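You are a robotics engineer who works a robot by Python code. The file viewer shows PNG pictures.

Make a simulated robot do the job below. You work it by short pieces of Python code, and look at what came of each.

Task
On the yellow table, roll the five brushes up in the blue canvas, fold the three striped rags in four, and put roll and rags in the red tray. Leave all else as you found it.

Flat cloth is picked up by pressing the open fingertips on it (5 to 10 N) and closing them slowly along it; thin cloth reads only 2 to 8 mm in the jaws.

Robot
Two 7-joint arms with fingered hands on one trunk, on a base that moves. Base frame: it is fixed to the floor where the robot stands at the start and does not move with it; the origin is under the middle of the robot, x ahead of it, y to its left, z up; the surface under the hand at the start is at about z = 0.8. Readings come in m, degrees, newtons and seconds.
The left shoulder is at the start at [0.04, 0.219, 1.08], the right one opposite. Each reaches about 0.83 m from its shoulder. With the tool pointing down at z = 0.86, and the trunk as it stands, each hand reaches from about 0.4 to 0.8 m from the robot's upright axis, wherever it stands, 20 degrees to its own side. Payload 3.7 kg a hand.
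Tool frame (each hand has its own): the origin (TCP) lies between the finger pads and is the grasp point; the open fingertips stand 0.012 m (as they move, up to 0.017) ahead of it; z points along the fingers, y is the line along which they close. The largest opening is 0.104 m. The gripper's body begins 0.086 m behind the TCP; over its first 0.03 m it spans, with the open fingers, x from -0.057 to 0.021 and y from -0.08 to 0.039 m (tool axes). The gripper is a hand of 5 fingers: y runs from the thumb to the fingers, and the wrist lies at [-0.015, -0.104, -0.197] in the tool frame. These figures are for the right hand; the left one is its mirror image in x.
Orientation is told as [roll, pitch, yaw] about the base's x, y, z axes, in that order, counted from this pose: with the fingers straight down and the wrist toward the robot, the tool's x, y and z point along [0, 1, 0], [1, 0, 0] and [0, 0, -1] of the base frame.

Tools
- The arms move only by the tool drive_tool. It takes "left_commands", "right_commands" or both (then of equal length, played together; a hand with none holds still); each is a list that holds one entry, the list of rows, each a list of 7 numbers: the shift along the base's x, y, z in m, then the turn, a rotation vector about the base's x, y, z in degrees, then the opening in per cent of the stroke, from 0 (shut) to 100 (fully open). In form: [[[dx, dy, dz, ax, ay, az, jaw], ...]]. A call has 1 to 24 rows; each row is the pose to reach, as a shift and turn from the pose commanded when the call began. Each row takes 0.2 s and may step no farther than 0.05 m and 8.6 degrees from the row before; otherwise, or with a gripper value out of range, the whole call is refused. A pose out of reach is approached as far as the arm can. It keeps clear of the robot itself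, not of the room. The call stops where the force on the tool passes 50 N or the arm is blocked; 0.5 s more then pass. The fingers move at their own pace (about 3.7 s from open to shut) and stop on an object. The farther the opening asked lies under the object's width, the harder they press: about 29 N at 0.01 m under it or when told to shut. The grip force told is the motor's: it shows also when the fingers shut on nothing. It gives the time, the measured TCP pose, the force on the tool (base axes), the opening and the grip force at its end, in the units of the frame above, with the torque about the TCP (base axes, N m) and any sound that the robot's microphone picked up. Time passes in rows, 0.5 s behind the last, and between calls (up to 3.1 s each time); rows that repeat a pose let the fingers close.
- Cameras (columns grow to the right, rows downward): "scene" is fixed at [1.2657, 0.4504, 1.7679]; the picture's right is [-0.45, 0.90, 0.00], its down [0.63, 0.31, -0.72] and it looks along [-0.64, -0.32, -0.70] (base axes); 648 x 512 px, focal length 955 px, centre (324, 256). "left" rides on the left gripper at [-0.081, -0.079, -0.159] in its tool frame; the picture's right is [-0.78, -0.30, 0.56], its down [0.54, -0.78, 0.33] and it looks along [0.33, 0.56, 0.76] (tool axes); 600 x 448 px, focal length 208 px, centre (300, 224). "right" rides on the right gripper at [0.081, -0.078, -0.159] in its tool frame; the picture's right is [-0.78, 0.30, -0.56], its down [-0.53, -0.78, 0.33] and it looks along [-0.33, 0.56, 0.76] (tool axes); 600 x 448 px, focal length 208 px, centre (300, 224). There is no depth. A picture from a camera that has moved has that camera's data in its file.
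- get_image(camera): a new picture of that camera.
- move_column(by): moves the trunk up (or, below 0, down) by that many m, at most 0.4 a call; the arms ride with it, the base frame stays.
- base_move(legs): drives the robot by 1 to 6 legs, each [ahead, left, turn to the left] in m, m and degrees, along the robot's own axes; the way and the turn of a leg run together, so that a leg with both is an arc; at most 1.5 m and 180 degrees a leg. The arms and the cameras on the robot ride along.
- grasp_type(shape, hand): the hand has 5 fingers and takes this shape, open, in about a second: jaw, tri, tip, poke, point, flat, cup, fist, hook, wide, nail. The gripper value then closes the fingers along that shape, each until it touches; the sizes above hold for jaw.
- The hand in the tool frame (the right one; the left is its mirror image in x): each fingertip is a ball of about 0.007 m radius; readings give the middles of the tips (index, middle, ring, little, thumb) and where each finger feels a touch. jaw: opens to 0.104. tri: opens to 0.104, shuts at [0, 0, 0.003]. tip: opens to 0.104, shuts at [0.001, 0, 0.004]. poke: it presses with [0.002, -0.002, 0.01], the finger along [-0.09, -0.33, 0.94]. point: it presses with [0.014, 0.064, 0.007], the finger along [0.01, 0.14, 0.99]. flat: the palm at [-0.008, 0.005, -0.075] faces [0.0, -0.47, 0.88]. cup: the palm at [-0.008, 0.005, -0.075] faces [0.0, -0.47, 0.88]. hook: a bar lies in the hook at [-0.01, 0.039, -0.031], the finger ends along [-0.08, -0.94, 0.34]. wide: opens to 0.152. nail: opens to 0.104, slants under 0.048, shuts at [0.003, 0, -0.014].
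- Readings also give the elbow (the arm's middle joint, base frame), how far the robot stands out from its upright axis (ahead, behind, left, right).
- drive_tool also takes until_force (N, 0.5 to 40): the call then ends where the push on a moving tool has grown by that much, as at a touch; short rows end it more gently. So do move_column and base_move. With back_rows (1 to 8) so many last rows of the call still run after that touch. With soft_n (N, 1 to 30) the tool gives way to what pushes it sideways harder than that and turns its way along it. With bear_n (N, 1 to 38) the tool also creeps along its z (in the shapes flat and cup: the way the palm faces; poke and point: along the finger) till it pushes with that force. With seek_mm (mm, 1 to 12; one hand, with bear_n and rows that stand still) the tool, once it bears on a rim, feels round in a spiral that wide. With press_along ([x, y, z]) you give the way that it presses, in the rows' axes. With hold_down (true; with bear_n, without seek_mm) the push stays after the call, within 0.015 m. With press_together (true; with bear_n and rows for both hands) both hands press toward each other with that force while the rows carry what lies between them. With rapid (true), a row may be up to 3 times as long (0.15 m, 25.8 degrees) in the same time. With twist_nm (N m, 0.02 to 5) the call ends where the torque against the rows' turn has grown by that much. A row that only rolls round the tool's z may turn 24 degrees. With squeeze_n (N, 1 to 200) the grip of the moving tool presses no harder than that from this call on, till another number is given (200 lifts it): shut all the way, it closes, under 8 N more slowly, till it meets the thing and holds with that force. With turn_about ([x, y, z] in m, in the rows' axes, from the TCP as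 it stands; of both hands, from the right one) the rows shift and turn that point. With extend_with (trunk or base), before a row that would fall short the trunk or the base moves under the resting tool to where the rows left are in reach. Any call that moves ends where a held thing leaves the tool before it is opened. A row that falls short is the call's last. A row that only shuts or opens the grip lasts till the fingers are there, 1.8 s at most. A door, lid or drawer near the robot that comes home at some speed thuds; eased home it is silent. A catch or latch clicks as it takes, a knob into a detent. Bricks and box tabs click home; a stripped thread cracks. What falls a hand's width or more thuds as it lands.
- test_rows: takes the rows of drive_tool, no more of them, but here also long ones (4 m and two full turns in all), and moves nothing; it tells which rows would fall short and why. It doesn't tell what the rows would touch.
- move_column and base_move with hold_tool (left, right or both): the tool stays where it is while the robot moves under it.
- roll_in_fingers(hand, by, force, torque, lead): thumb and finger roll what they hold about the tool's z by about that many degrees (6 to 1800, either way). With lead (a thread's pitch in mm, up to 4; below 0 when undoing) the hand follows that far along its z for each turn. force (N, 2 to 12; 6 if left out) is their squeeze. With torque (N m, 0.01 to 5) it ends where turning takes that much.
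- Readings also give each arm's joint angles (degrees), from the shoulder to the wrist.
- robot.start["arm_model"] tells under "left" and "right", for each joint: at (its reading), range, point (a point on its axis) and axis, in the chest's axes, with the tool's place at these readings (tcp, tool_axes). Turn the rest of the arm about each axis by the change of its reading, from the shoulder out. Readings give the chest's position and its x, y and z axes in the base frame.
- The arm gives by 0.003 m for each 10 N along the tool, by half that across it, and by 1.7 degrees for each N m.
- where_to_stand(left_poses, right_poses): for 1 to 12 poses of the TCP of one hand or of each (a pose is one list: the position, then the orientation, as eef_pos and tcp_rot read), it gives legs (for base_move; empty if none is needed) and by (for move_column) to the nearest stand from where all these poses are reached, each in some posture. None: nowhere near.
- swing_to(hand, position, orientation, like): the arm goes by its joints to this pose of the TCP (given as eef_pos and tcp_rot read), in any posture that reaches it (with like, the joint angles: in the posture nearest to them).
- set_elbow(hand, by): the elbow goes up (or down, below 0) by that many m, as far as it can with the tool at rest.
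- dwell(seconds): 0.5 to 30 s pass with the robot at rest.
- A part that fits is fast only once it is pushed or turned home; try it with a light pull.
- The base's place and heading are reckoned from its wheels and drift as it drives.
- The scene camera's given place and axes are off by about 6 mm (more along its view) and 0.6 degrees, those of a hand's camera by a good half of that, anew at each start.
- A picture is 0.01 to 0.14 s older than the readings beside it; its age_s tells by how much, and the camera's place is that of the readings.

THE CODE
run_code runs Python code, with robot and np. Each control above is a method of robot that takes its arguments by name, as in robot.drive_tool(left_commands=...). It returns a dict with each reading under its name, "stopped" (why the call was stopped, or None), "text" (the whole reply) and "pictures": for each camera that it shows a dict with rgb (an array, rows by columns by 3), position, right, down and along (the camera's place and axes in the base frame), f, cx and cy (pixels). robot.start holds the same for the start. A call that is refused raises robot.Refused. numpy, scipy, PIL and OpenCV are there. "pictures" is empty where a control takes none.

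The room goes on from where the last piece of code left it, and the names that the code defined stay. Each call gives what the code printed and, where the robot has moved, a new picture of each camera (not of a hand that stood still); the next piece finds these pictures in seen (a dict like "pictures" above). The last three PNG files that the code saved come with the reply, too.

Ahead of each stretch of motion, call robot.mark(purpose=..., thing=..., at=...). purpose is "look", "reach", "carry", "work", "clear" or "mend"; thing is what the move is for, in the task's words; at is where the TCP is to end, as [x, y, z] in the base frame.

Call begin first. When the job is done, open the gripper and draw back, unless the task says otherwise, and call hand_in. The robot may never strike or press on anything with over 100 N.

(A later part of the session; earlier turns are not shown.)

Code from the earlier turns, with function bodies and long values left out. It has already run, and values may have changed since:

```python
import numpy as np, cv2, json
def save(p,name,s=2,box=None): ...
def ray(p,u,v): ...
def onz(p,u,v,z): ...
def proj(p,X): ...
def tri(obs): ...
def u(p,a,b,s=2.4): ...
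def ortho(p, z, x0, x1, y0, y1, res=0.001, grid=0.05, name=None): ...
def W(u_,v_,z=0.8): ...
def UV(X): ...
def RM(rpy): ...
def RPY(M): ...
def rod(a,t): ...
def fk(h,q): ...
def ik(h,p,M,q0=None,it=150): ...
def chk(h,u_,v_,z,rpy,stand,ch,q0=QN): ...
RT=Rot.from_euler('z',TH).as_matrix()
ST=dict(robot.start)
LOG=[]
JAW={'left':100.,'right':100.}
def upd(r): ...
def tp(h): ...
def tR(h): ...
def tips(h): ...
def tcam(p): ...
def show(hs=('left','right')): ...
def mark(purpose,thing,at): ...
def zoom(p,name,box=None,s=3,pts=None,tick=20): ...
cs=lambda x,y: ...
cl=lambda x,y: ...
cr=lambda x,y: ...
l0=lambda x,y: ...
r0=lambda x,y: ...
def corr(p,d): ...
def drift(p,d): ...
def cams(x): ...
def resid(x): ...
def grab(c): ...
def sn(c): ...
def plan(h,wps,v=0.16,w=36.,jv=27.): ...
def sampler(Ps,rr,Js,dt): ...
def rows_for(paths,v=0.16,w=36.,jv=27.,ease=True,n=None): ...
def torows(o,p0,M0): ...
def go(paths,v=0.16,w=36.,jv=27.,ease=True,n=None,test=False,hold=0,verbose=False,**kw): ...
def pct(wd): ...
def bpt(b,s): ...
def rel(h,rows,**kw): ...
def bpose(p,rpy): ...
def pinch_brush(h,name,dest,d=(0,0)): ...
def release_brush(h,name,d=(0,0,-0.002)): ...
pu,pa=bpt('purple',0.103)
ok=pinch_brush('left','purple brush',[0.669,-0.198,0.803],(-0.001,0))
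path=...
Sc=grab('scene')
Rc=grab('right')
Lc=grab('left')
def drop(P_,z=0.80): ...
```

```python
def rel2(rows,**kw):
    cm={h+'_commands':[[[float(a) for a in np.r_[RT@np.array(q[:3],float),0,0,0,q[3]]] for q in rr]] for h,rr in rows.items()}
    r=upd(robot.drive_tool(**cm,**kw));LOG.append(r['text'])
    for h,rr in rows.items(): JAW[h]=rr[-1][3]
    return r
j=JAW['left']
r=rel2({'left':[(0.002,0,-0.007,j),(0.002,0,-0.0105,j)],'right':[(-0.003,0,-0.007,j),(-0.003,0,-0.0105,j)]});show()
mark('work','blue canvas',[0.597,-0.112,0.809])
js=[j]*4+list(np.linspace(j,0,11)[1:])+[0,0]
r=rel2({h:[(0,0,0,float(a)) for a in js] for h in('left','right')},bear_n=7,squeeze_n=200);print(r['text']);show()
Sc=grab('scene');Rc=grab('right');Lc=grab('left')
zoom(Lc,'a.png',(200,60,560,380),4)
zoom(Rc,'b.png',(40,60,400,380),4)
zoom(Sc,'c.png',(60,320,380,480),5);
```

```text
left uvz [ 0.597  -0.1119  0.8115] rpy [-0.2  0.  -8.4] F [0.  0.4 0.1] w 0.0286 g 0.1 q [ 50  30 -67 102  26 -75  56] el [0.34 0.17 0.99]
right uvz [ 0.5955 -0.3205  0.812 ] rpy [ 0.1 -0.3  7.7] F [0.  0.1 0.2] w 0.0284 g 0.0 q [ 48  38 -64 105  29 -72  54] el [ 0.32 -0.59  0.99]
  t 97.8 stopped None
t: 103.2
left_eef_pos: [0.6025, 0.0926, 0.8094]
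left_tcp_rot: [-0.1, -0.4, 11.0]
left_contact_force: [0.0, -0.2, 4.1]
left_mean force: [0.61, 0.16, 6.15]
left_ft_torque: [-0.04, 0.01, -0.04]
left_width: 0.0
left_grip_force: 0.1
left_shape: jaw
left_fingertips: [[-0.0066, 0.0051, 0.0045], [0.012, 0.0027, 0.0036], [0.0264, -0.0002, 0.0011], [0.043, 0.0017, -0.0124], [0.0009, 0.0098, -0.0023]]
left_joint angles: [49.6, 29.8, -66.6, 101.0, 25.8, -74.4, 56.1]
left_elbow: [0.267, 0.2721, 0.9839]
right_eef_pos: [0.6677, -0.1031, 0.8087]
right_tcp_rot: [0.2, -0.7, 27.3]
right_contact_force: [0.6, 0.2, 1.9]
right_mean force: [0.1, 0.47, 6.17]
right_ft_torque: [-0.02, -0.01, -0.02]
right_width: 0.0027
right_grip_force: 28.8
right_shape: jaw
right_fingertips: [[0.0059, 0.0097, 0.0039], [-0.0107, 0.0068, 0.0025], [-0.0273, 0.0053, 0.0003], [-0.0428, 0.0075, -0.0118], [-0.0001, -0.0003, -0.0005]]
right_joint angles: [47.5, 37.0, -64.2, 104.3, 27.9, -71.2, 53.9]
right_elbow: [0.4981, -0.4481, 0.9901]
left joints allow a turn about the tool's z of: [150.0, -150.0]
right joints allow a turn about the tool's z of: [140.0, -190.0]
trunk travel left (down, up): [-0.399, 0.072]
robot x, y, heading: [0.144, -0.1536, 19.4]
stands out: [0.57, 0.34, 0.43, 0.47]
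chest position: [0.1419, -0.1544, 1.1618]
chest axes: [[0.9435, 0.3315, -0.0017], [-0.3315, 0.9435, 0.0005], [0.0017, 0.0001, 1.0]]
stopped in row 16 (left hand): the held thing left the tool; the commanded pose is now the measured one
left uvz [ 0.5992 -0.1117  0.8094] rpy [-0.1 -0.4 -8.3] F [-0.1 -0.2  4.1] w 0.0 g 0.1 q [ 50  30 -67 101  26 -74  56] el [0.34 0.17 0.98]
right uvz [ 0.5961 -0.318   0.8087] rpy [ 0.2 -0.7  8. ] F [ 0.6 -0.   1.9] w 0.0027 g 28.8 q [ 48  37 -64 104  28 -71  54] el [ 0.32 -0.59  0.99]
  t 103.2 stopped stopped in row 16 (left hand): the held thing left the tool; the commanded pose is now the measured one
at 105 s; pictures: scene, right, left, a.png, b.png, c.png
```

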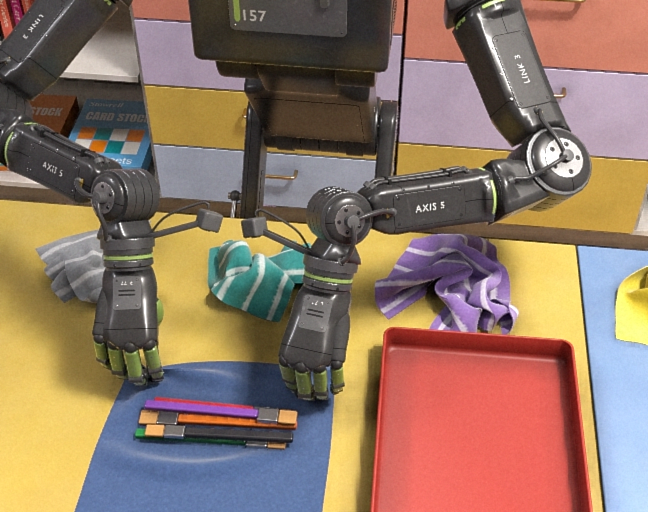

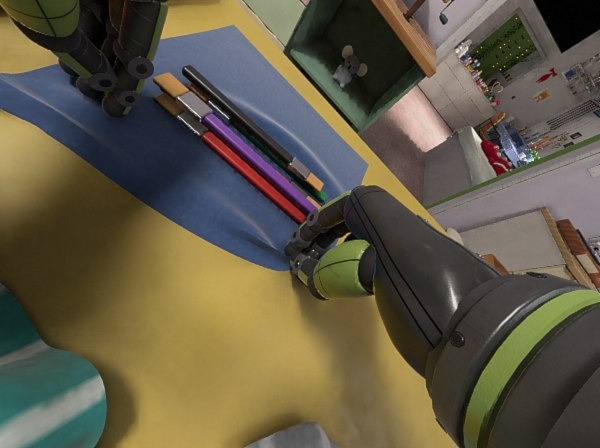

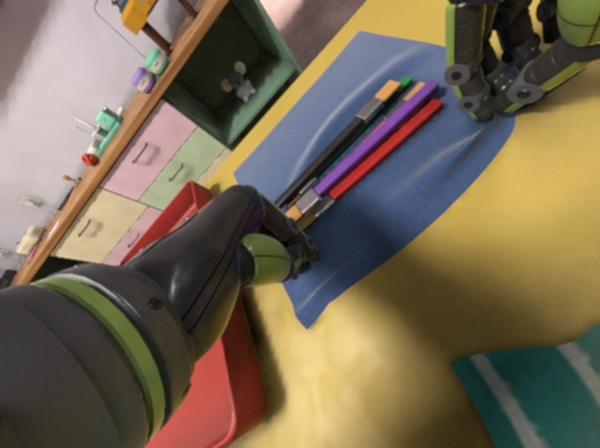

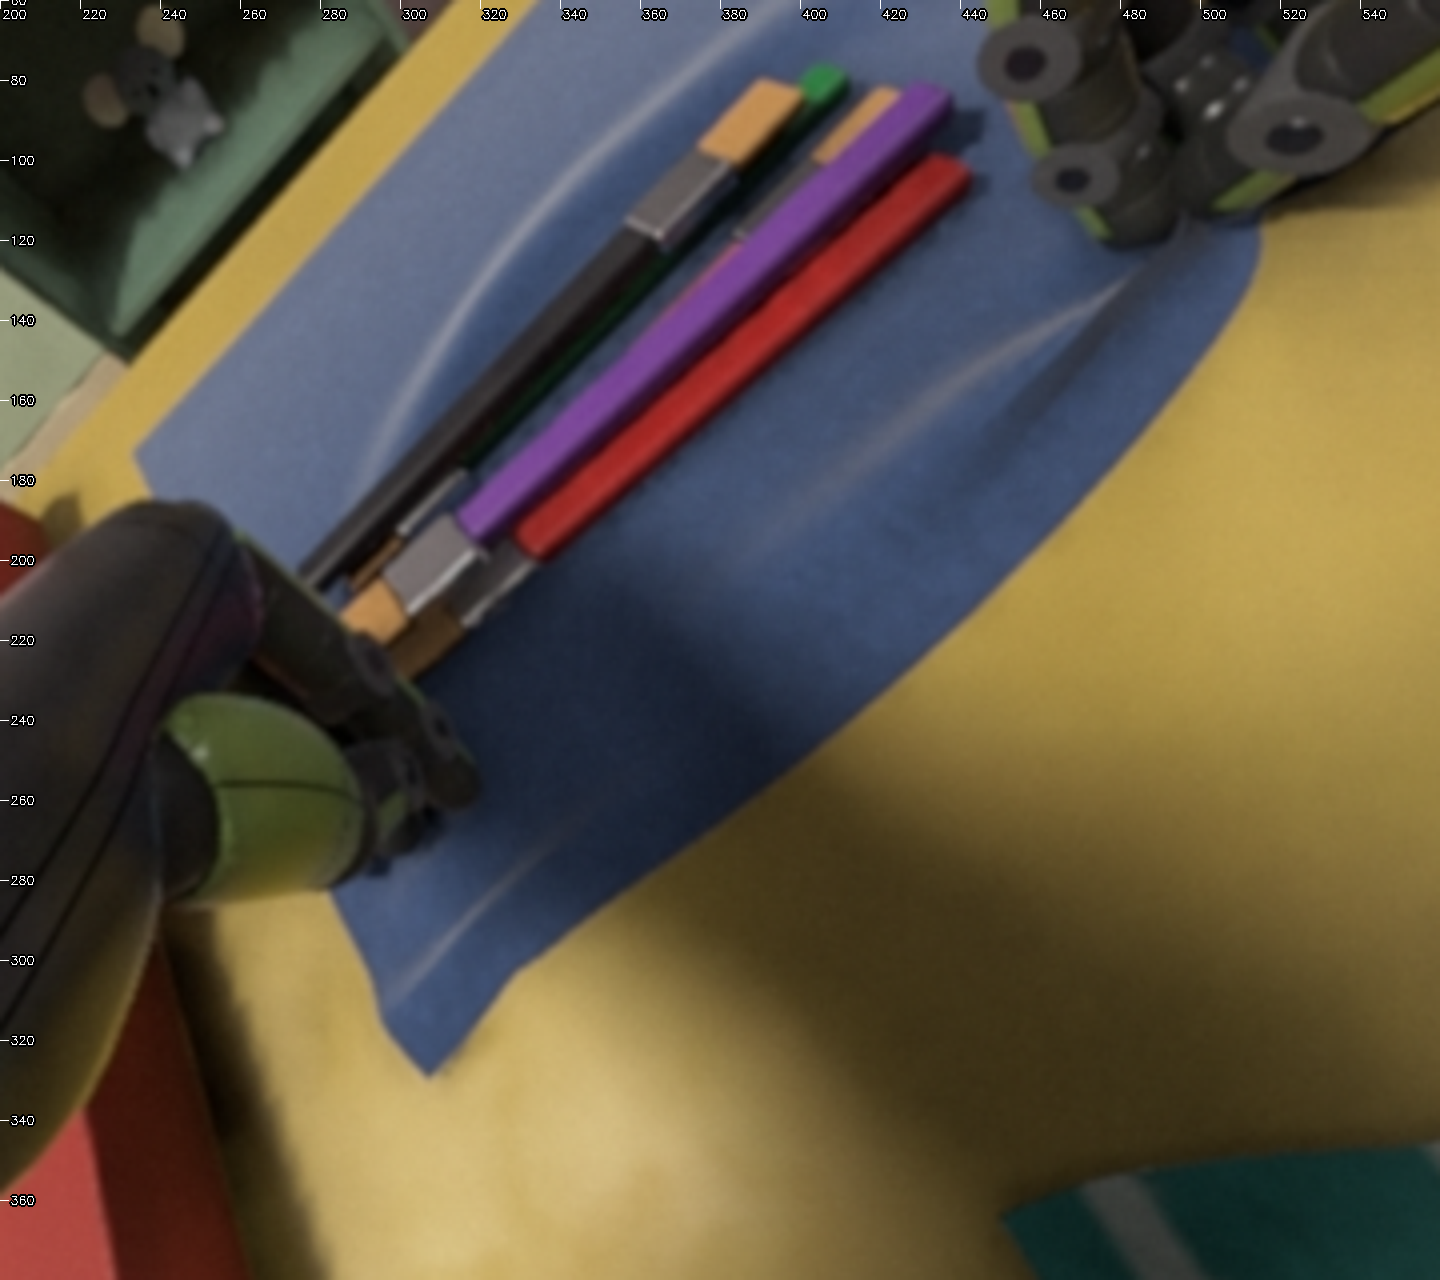

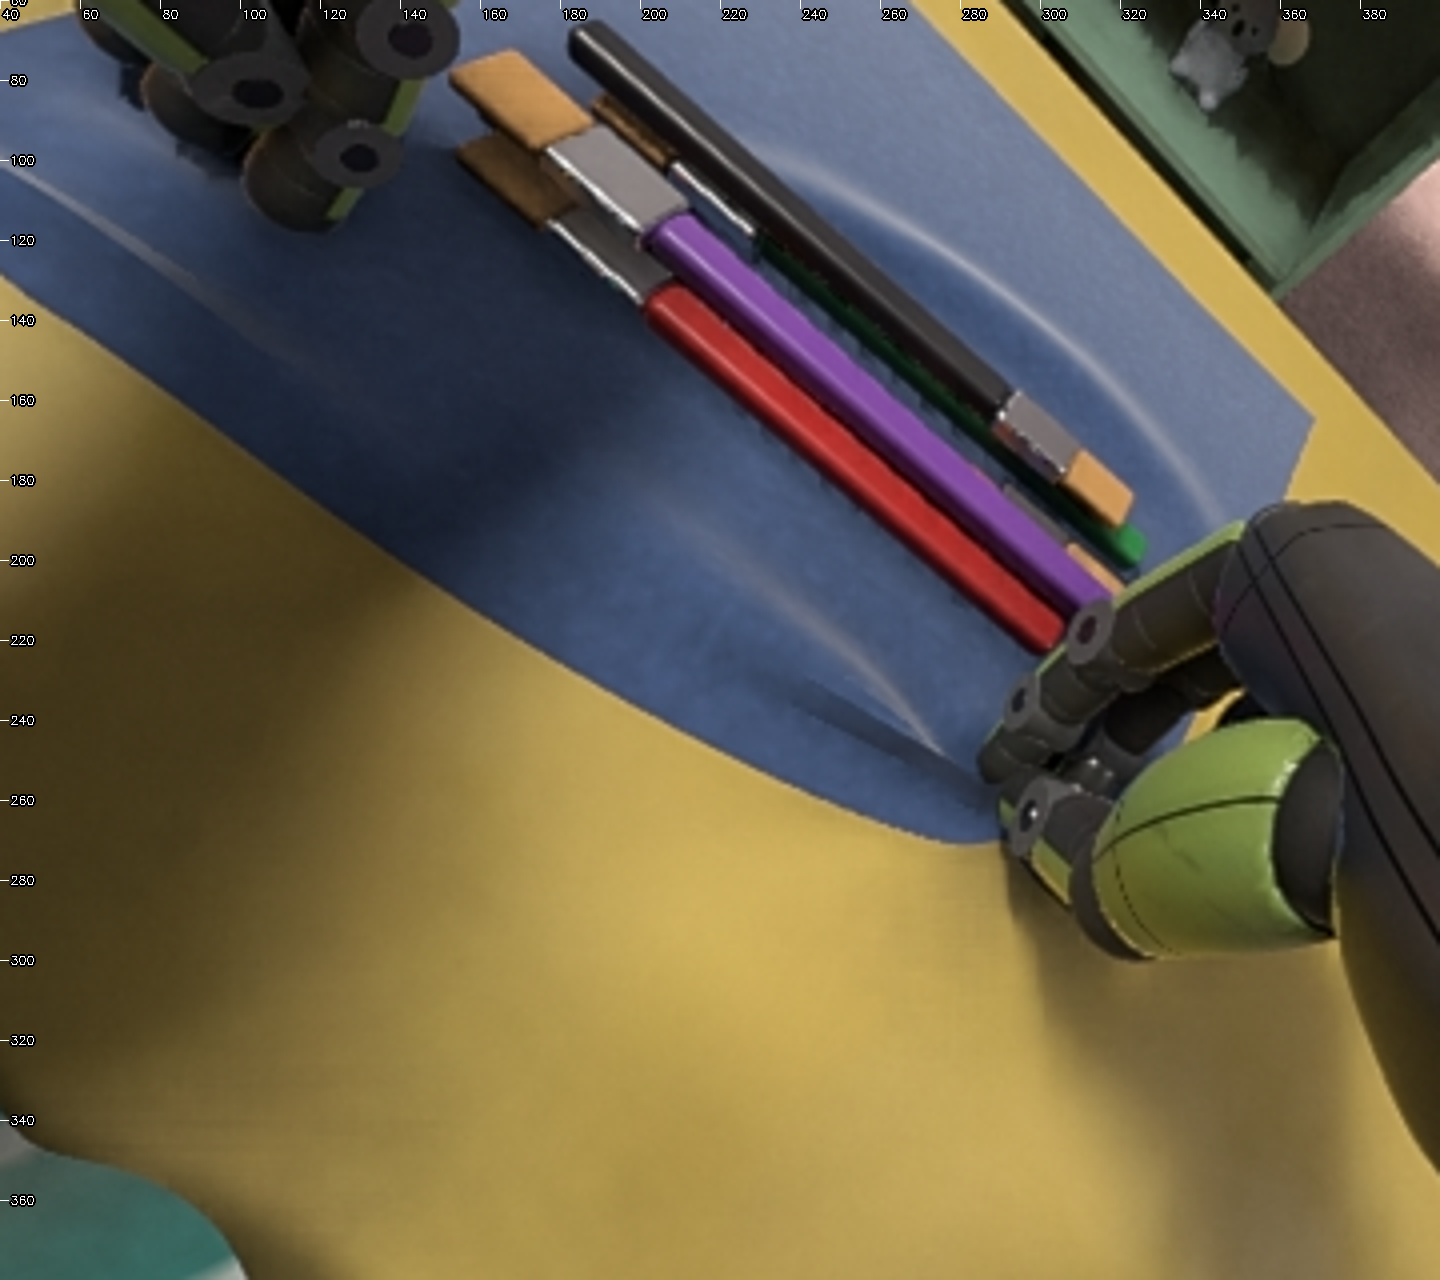

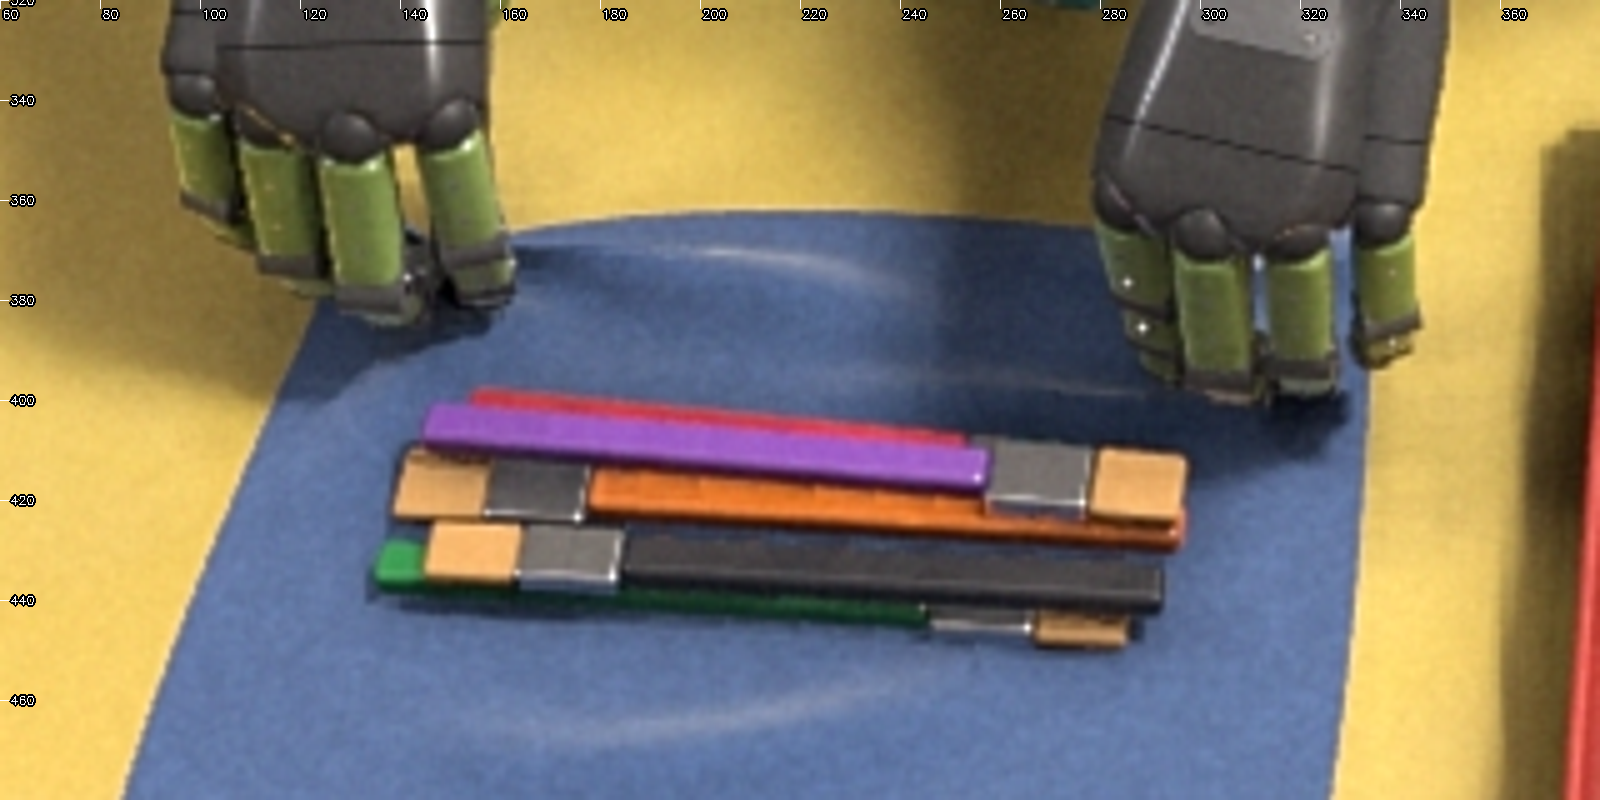

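```python
for q in [(307,329),(329,303),(380,272),(420,244),(470,198),(295,314),(282,282)]: print(q,onz(Lc,*q,0.80).round(4))
ortho(Lc,0.80,0.50,0.80,-0.4,-0.02,0.0004,name='a.png',grid=0.025)
ortho(Rc,0.80,0.50,0.80,-0.4,-0.02,0.0004,name='b.png',grid=0.025)
ortho(Sc,0.80,0.50,0.80,-0.4,-0.02,0.0004,name='c.png',grid=0.025);
```

```text
(307, 329) [ 0.5528 -0.078   0.8   ]
(329, 303) [ 0.5599 -0.1084  0.8   ]
(380, 272) [ 0.5563 -0.1601  0.8   ]
(420, 244) [ 0.556  -0.1969  0.8   ]
(470, 198) [ 0.5619 -0.2435  0.8   ]
(295, 314) [ 0.57   -0.0724  0.8   ]
(282, 282) [ 0.6055 -0.0724  0.8   ]
at 105 s; pictures: a.png, b.png, c.png
```

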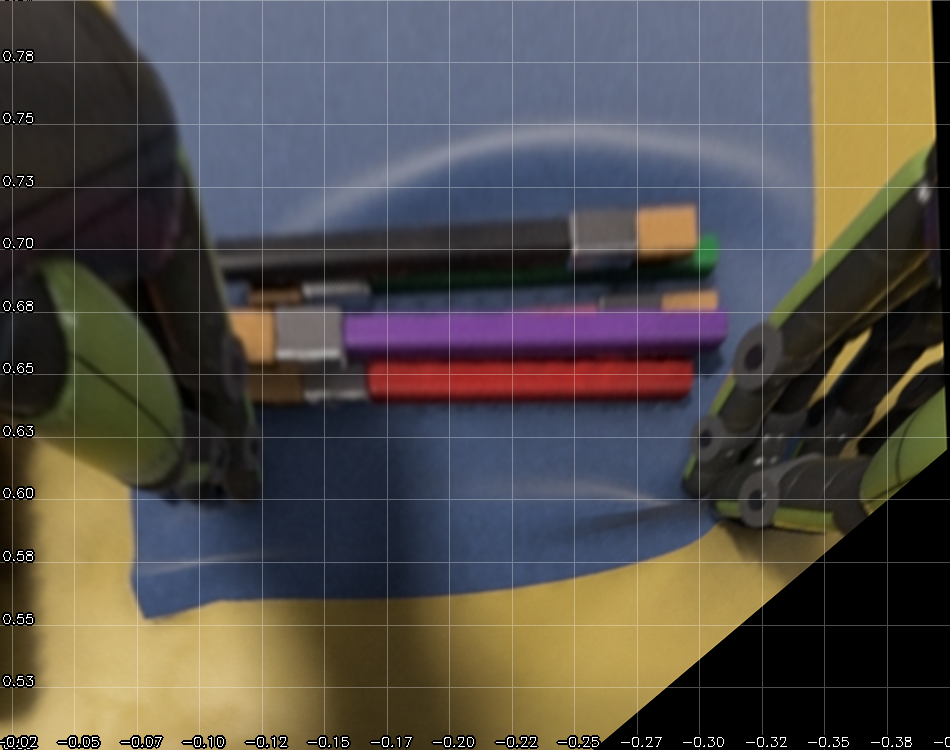

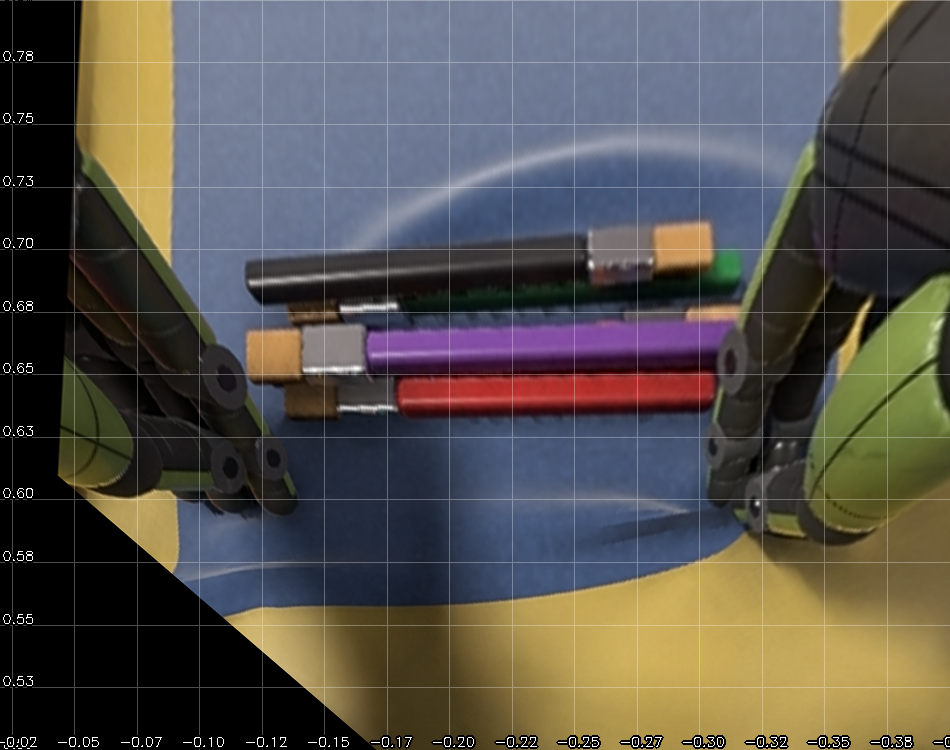

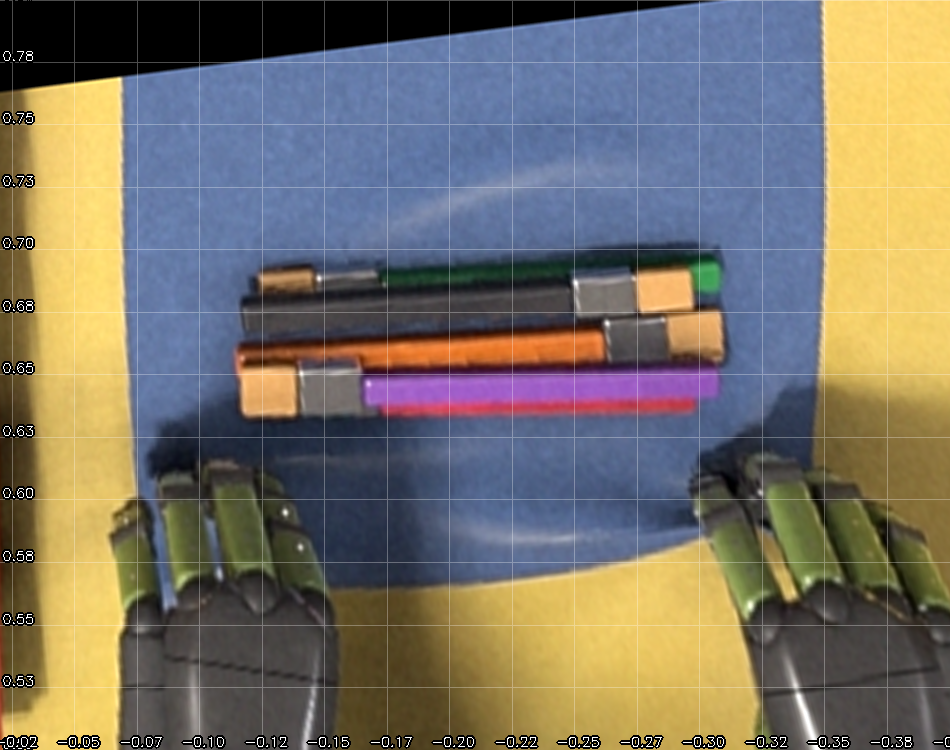

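```python
mark('mend','blue canvas',[0.588,-0.110,0.809])
JAW['left']=0.
j=pct(0.028)
r=go({'left':[([0.598,-0.1117,0.822],[0,-1,-8],0),([0.590,-0.110,0.824],[0,-3,-8],j),([0.588,-0.110,0.811],[0,-3,-8],j)]},v=0.08);show('left');print(tips('left').round(4))
mark('work','blue canvas',[0.588,-0.110,0.809])
js=[j]*4+list(np.linspace(j,0,11)[1:])+[0]
r=rel2({'left':[(0,0,0,float(a)) for a in js]},bear_n=7,squeeze_n=14);show();print(ST['left_fingertips'])
Sc=grab('scene');Rc=grab('right');Lc=grab('left')
zoom(Lc,'a.png',(200,60,560,380),4)
zoom(Rc,'b.png',(0,40,400,380),4);
```

```text
left uvz [ 0.5876 -0.1095  0.81  ] rpy [ 0.3 -2.6 -7.9] F [-0.3  1.   2.3] w 0.0297 g 0.0 q [ 48  31 -67 105  22 -75  58] el [0.33 0.18 0.98]
  t 107.4 stopped None
[[ 0.6081 -0.12    0.8056]
 [ 0.6097 -0.1     0.8071]
 [ 0.6123 -0.0843  0.8108]
 [ 0.6161 -0.0704  0.8236]
 [ 0.5646 -0.1047  0.8071]]
left uvz [ 0.5885 -0.1106  0.808 ] rpy [ 0.  -3.4 -8. ] F [0.4 0.3 7.7] w 0.0084 g 13.7 q [ 47  31 -67 105  21 -74  59] el [0.33 0.18 0.98]
right uvz [ 0.5958 -0.3178  0.8085] rpy [ 0.2 -0.7  8. ] F [0.5 0.2 2.5] w 0.0019 g 29.3 q [ 48  37 -64 104  28 -71  54] el [ 0.32 -0.59  0.99]
  t 111.9 stopped None
[[-0.0047, 0.0099, 0.0028], [0.0111, 0.0073, 0.0018], [0.0285, 0.0069, 0.0001], [0.0427, 0.0094, -0.0118], [0.0, -0.0028, -0.0002]]
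at 112 s; pictures: scene, left, a.png, b.png
```

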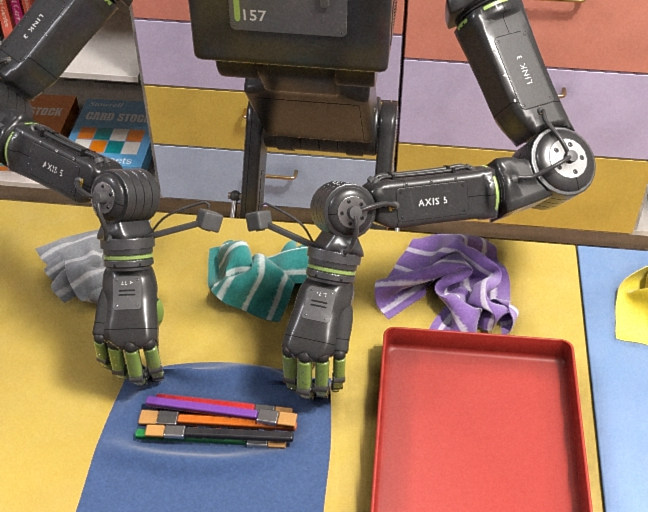

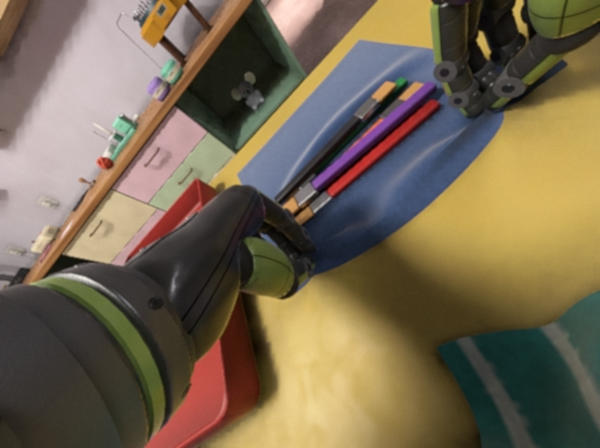

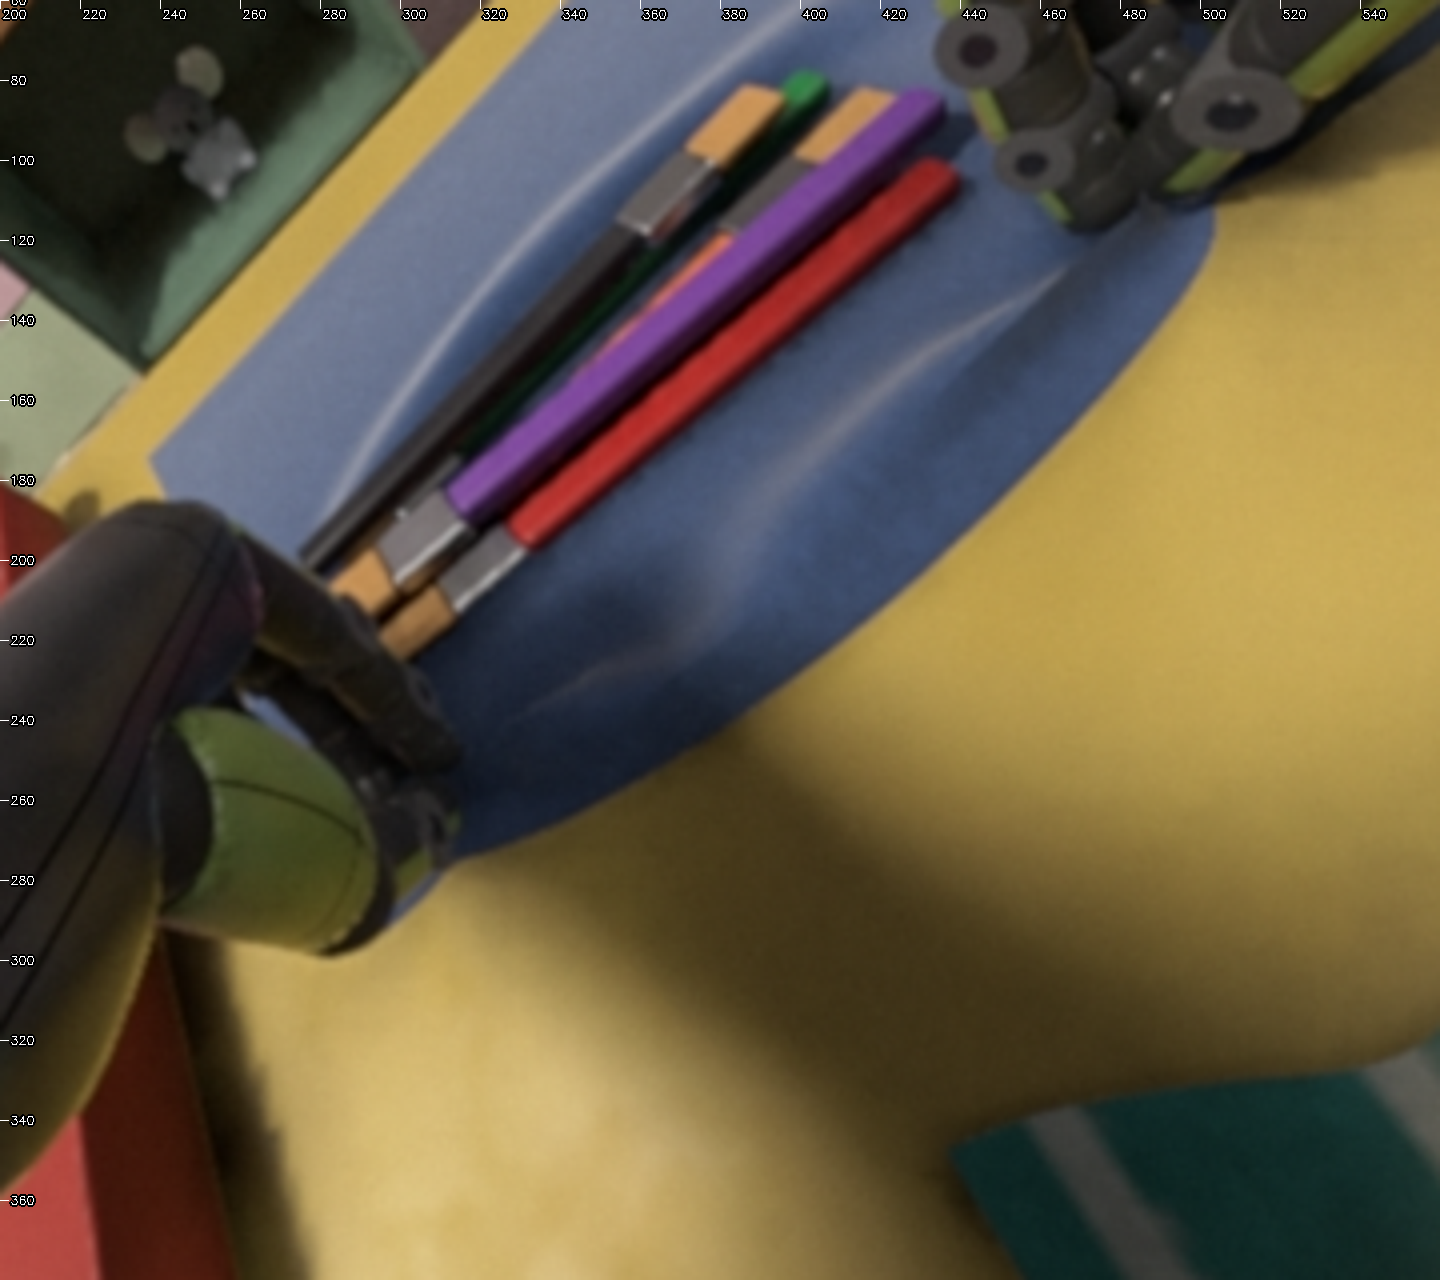

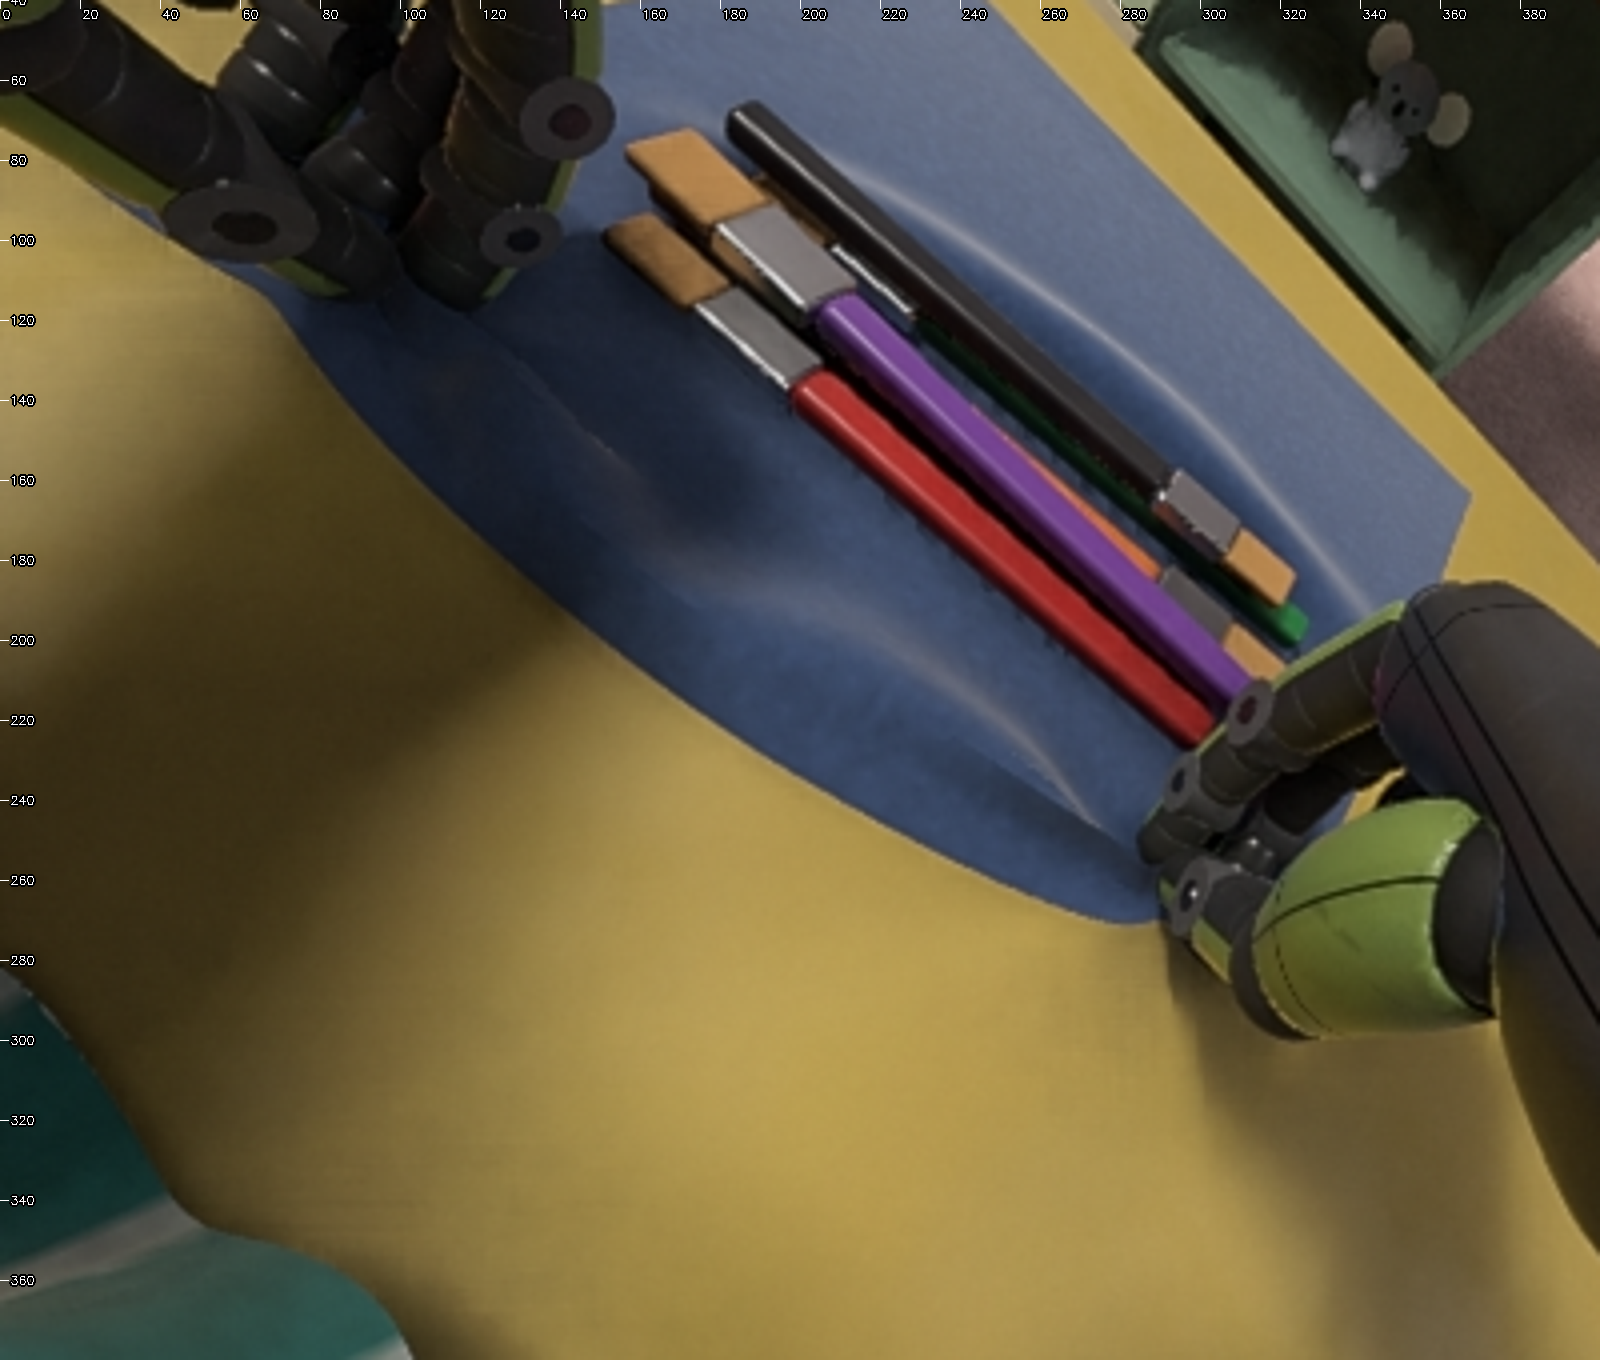

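```python
mark('work','blue canvas',[0.615,-0.110,0.845])
path={'left':[([0.594,-0.110,0.828],[0,0,-8],0),([0.612,-0.109,0.846],[0,8,-8],0)],
      'right':[([0.600,-0.318,0.828],[0,2,8],0),([0.616,-0.320,0.846],[0,8,8],0)]}
r=go(path,v=0.05);show()
def look(box_s=(60,300,380,500)):
    global Sc,Rc,Lc
    Sc=grab('scene');Rc=grab('right');Lc=grab('left')
    zoom(Lc,'a.png',(200,20,600,400),3.5)
    zoom(Rc,'b.png',(0,20,400,400),3.5)
    zoom(Sc,'c.png',box_s,1500/(box_s[2]-box_s[0]))
look()
```

```text
left uvz [ 0.6113 -0.1082  0.8418] rpy [ 0.1  8.4 -7.9] F [ 0.2  0.3 -0.2] w 0.007 g 13.8 q [ 56  26 -63  94  38 -82  49] el [0.37 0.15 1.01]
right uvz [ 0.6168 -0.32    0.8451] rpy [0.2 7.8 8.1] F [-0.2  0.4 -0.2] w 0.0019 g 28.9 q [ 56  33 -62  96  42 -79  46] el [ 0.35 -0.57  1.01]
  t 113.7 stopped None
at 114 s; pictures: scene, right, left, a.png, b.png, c.png
```

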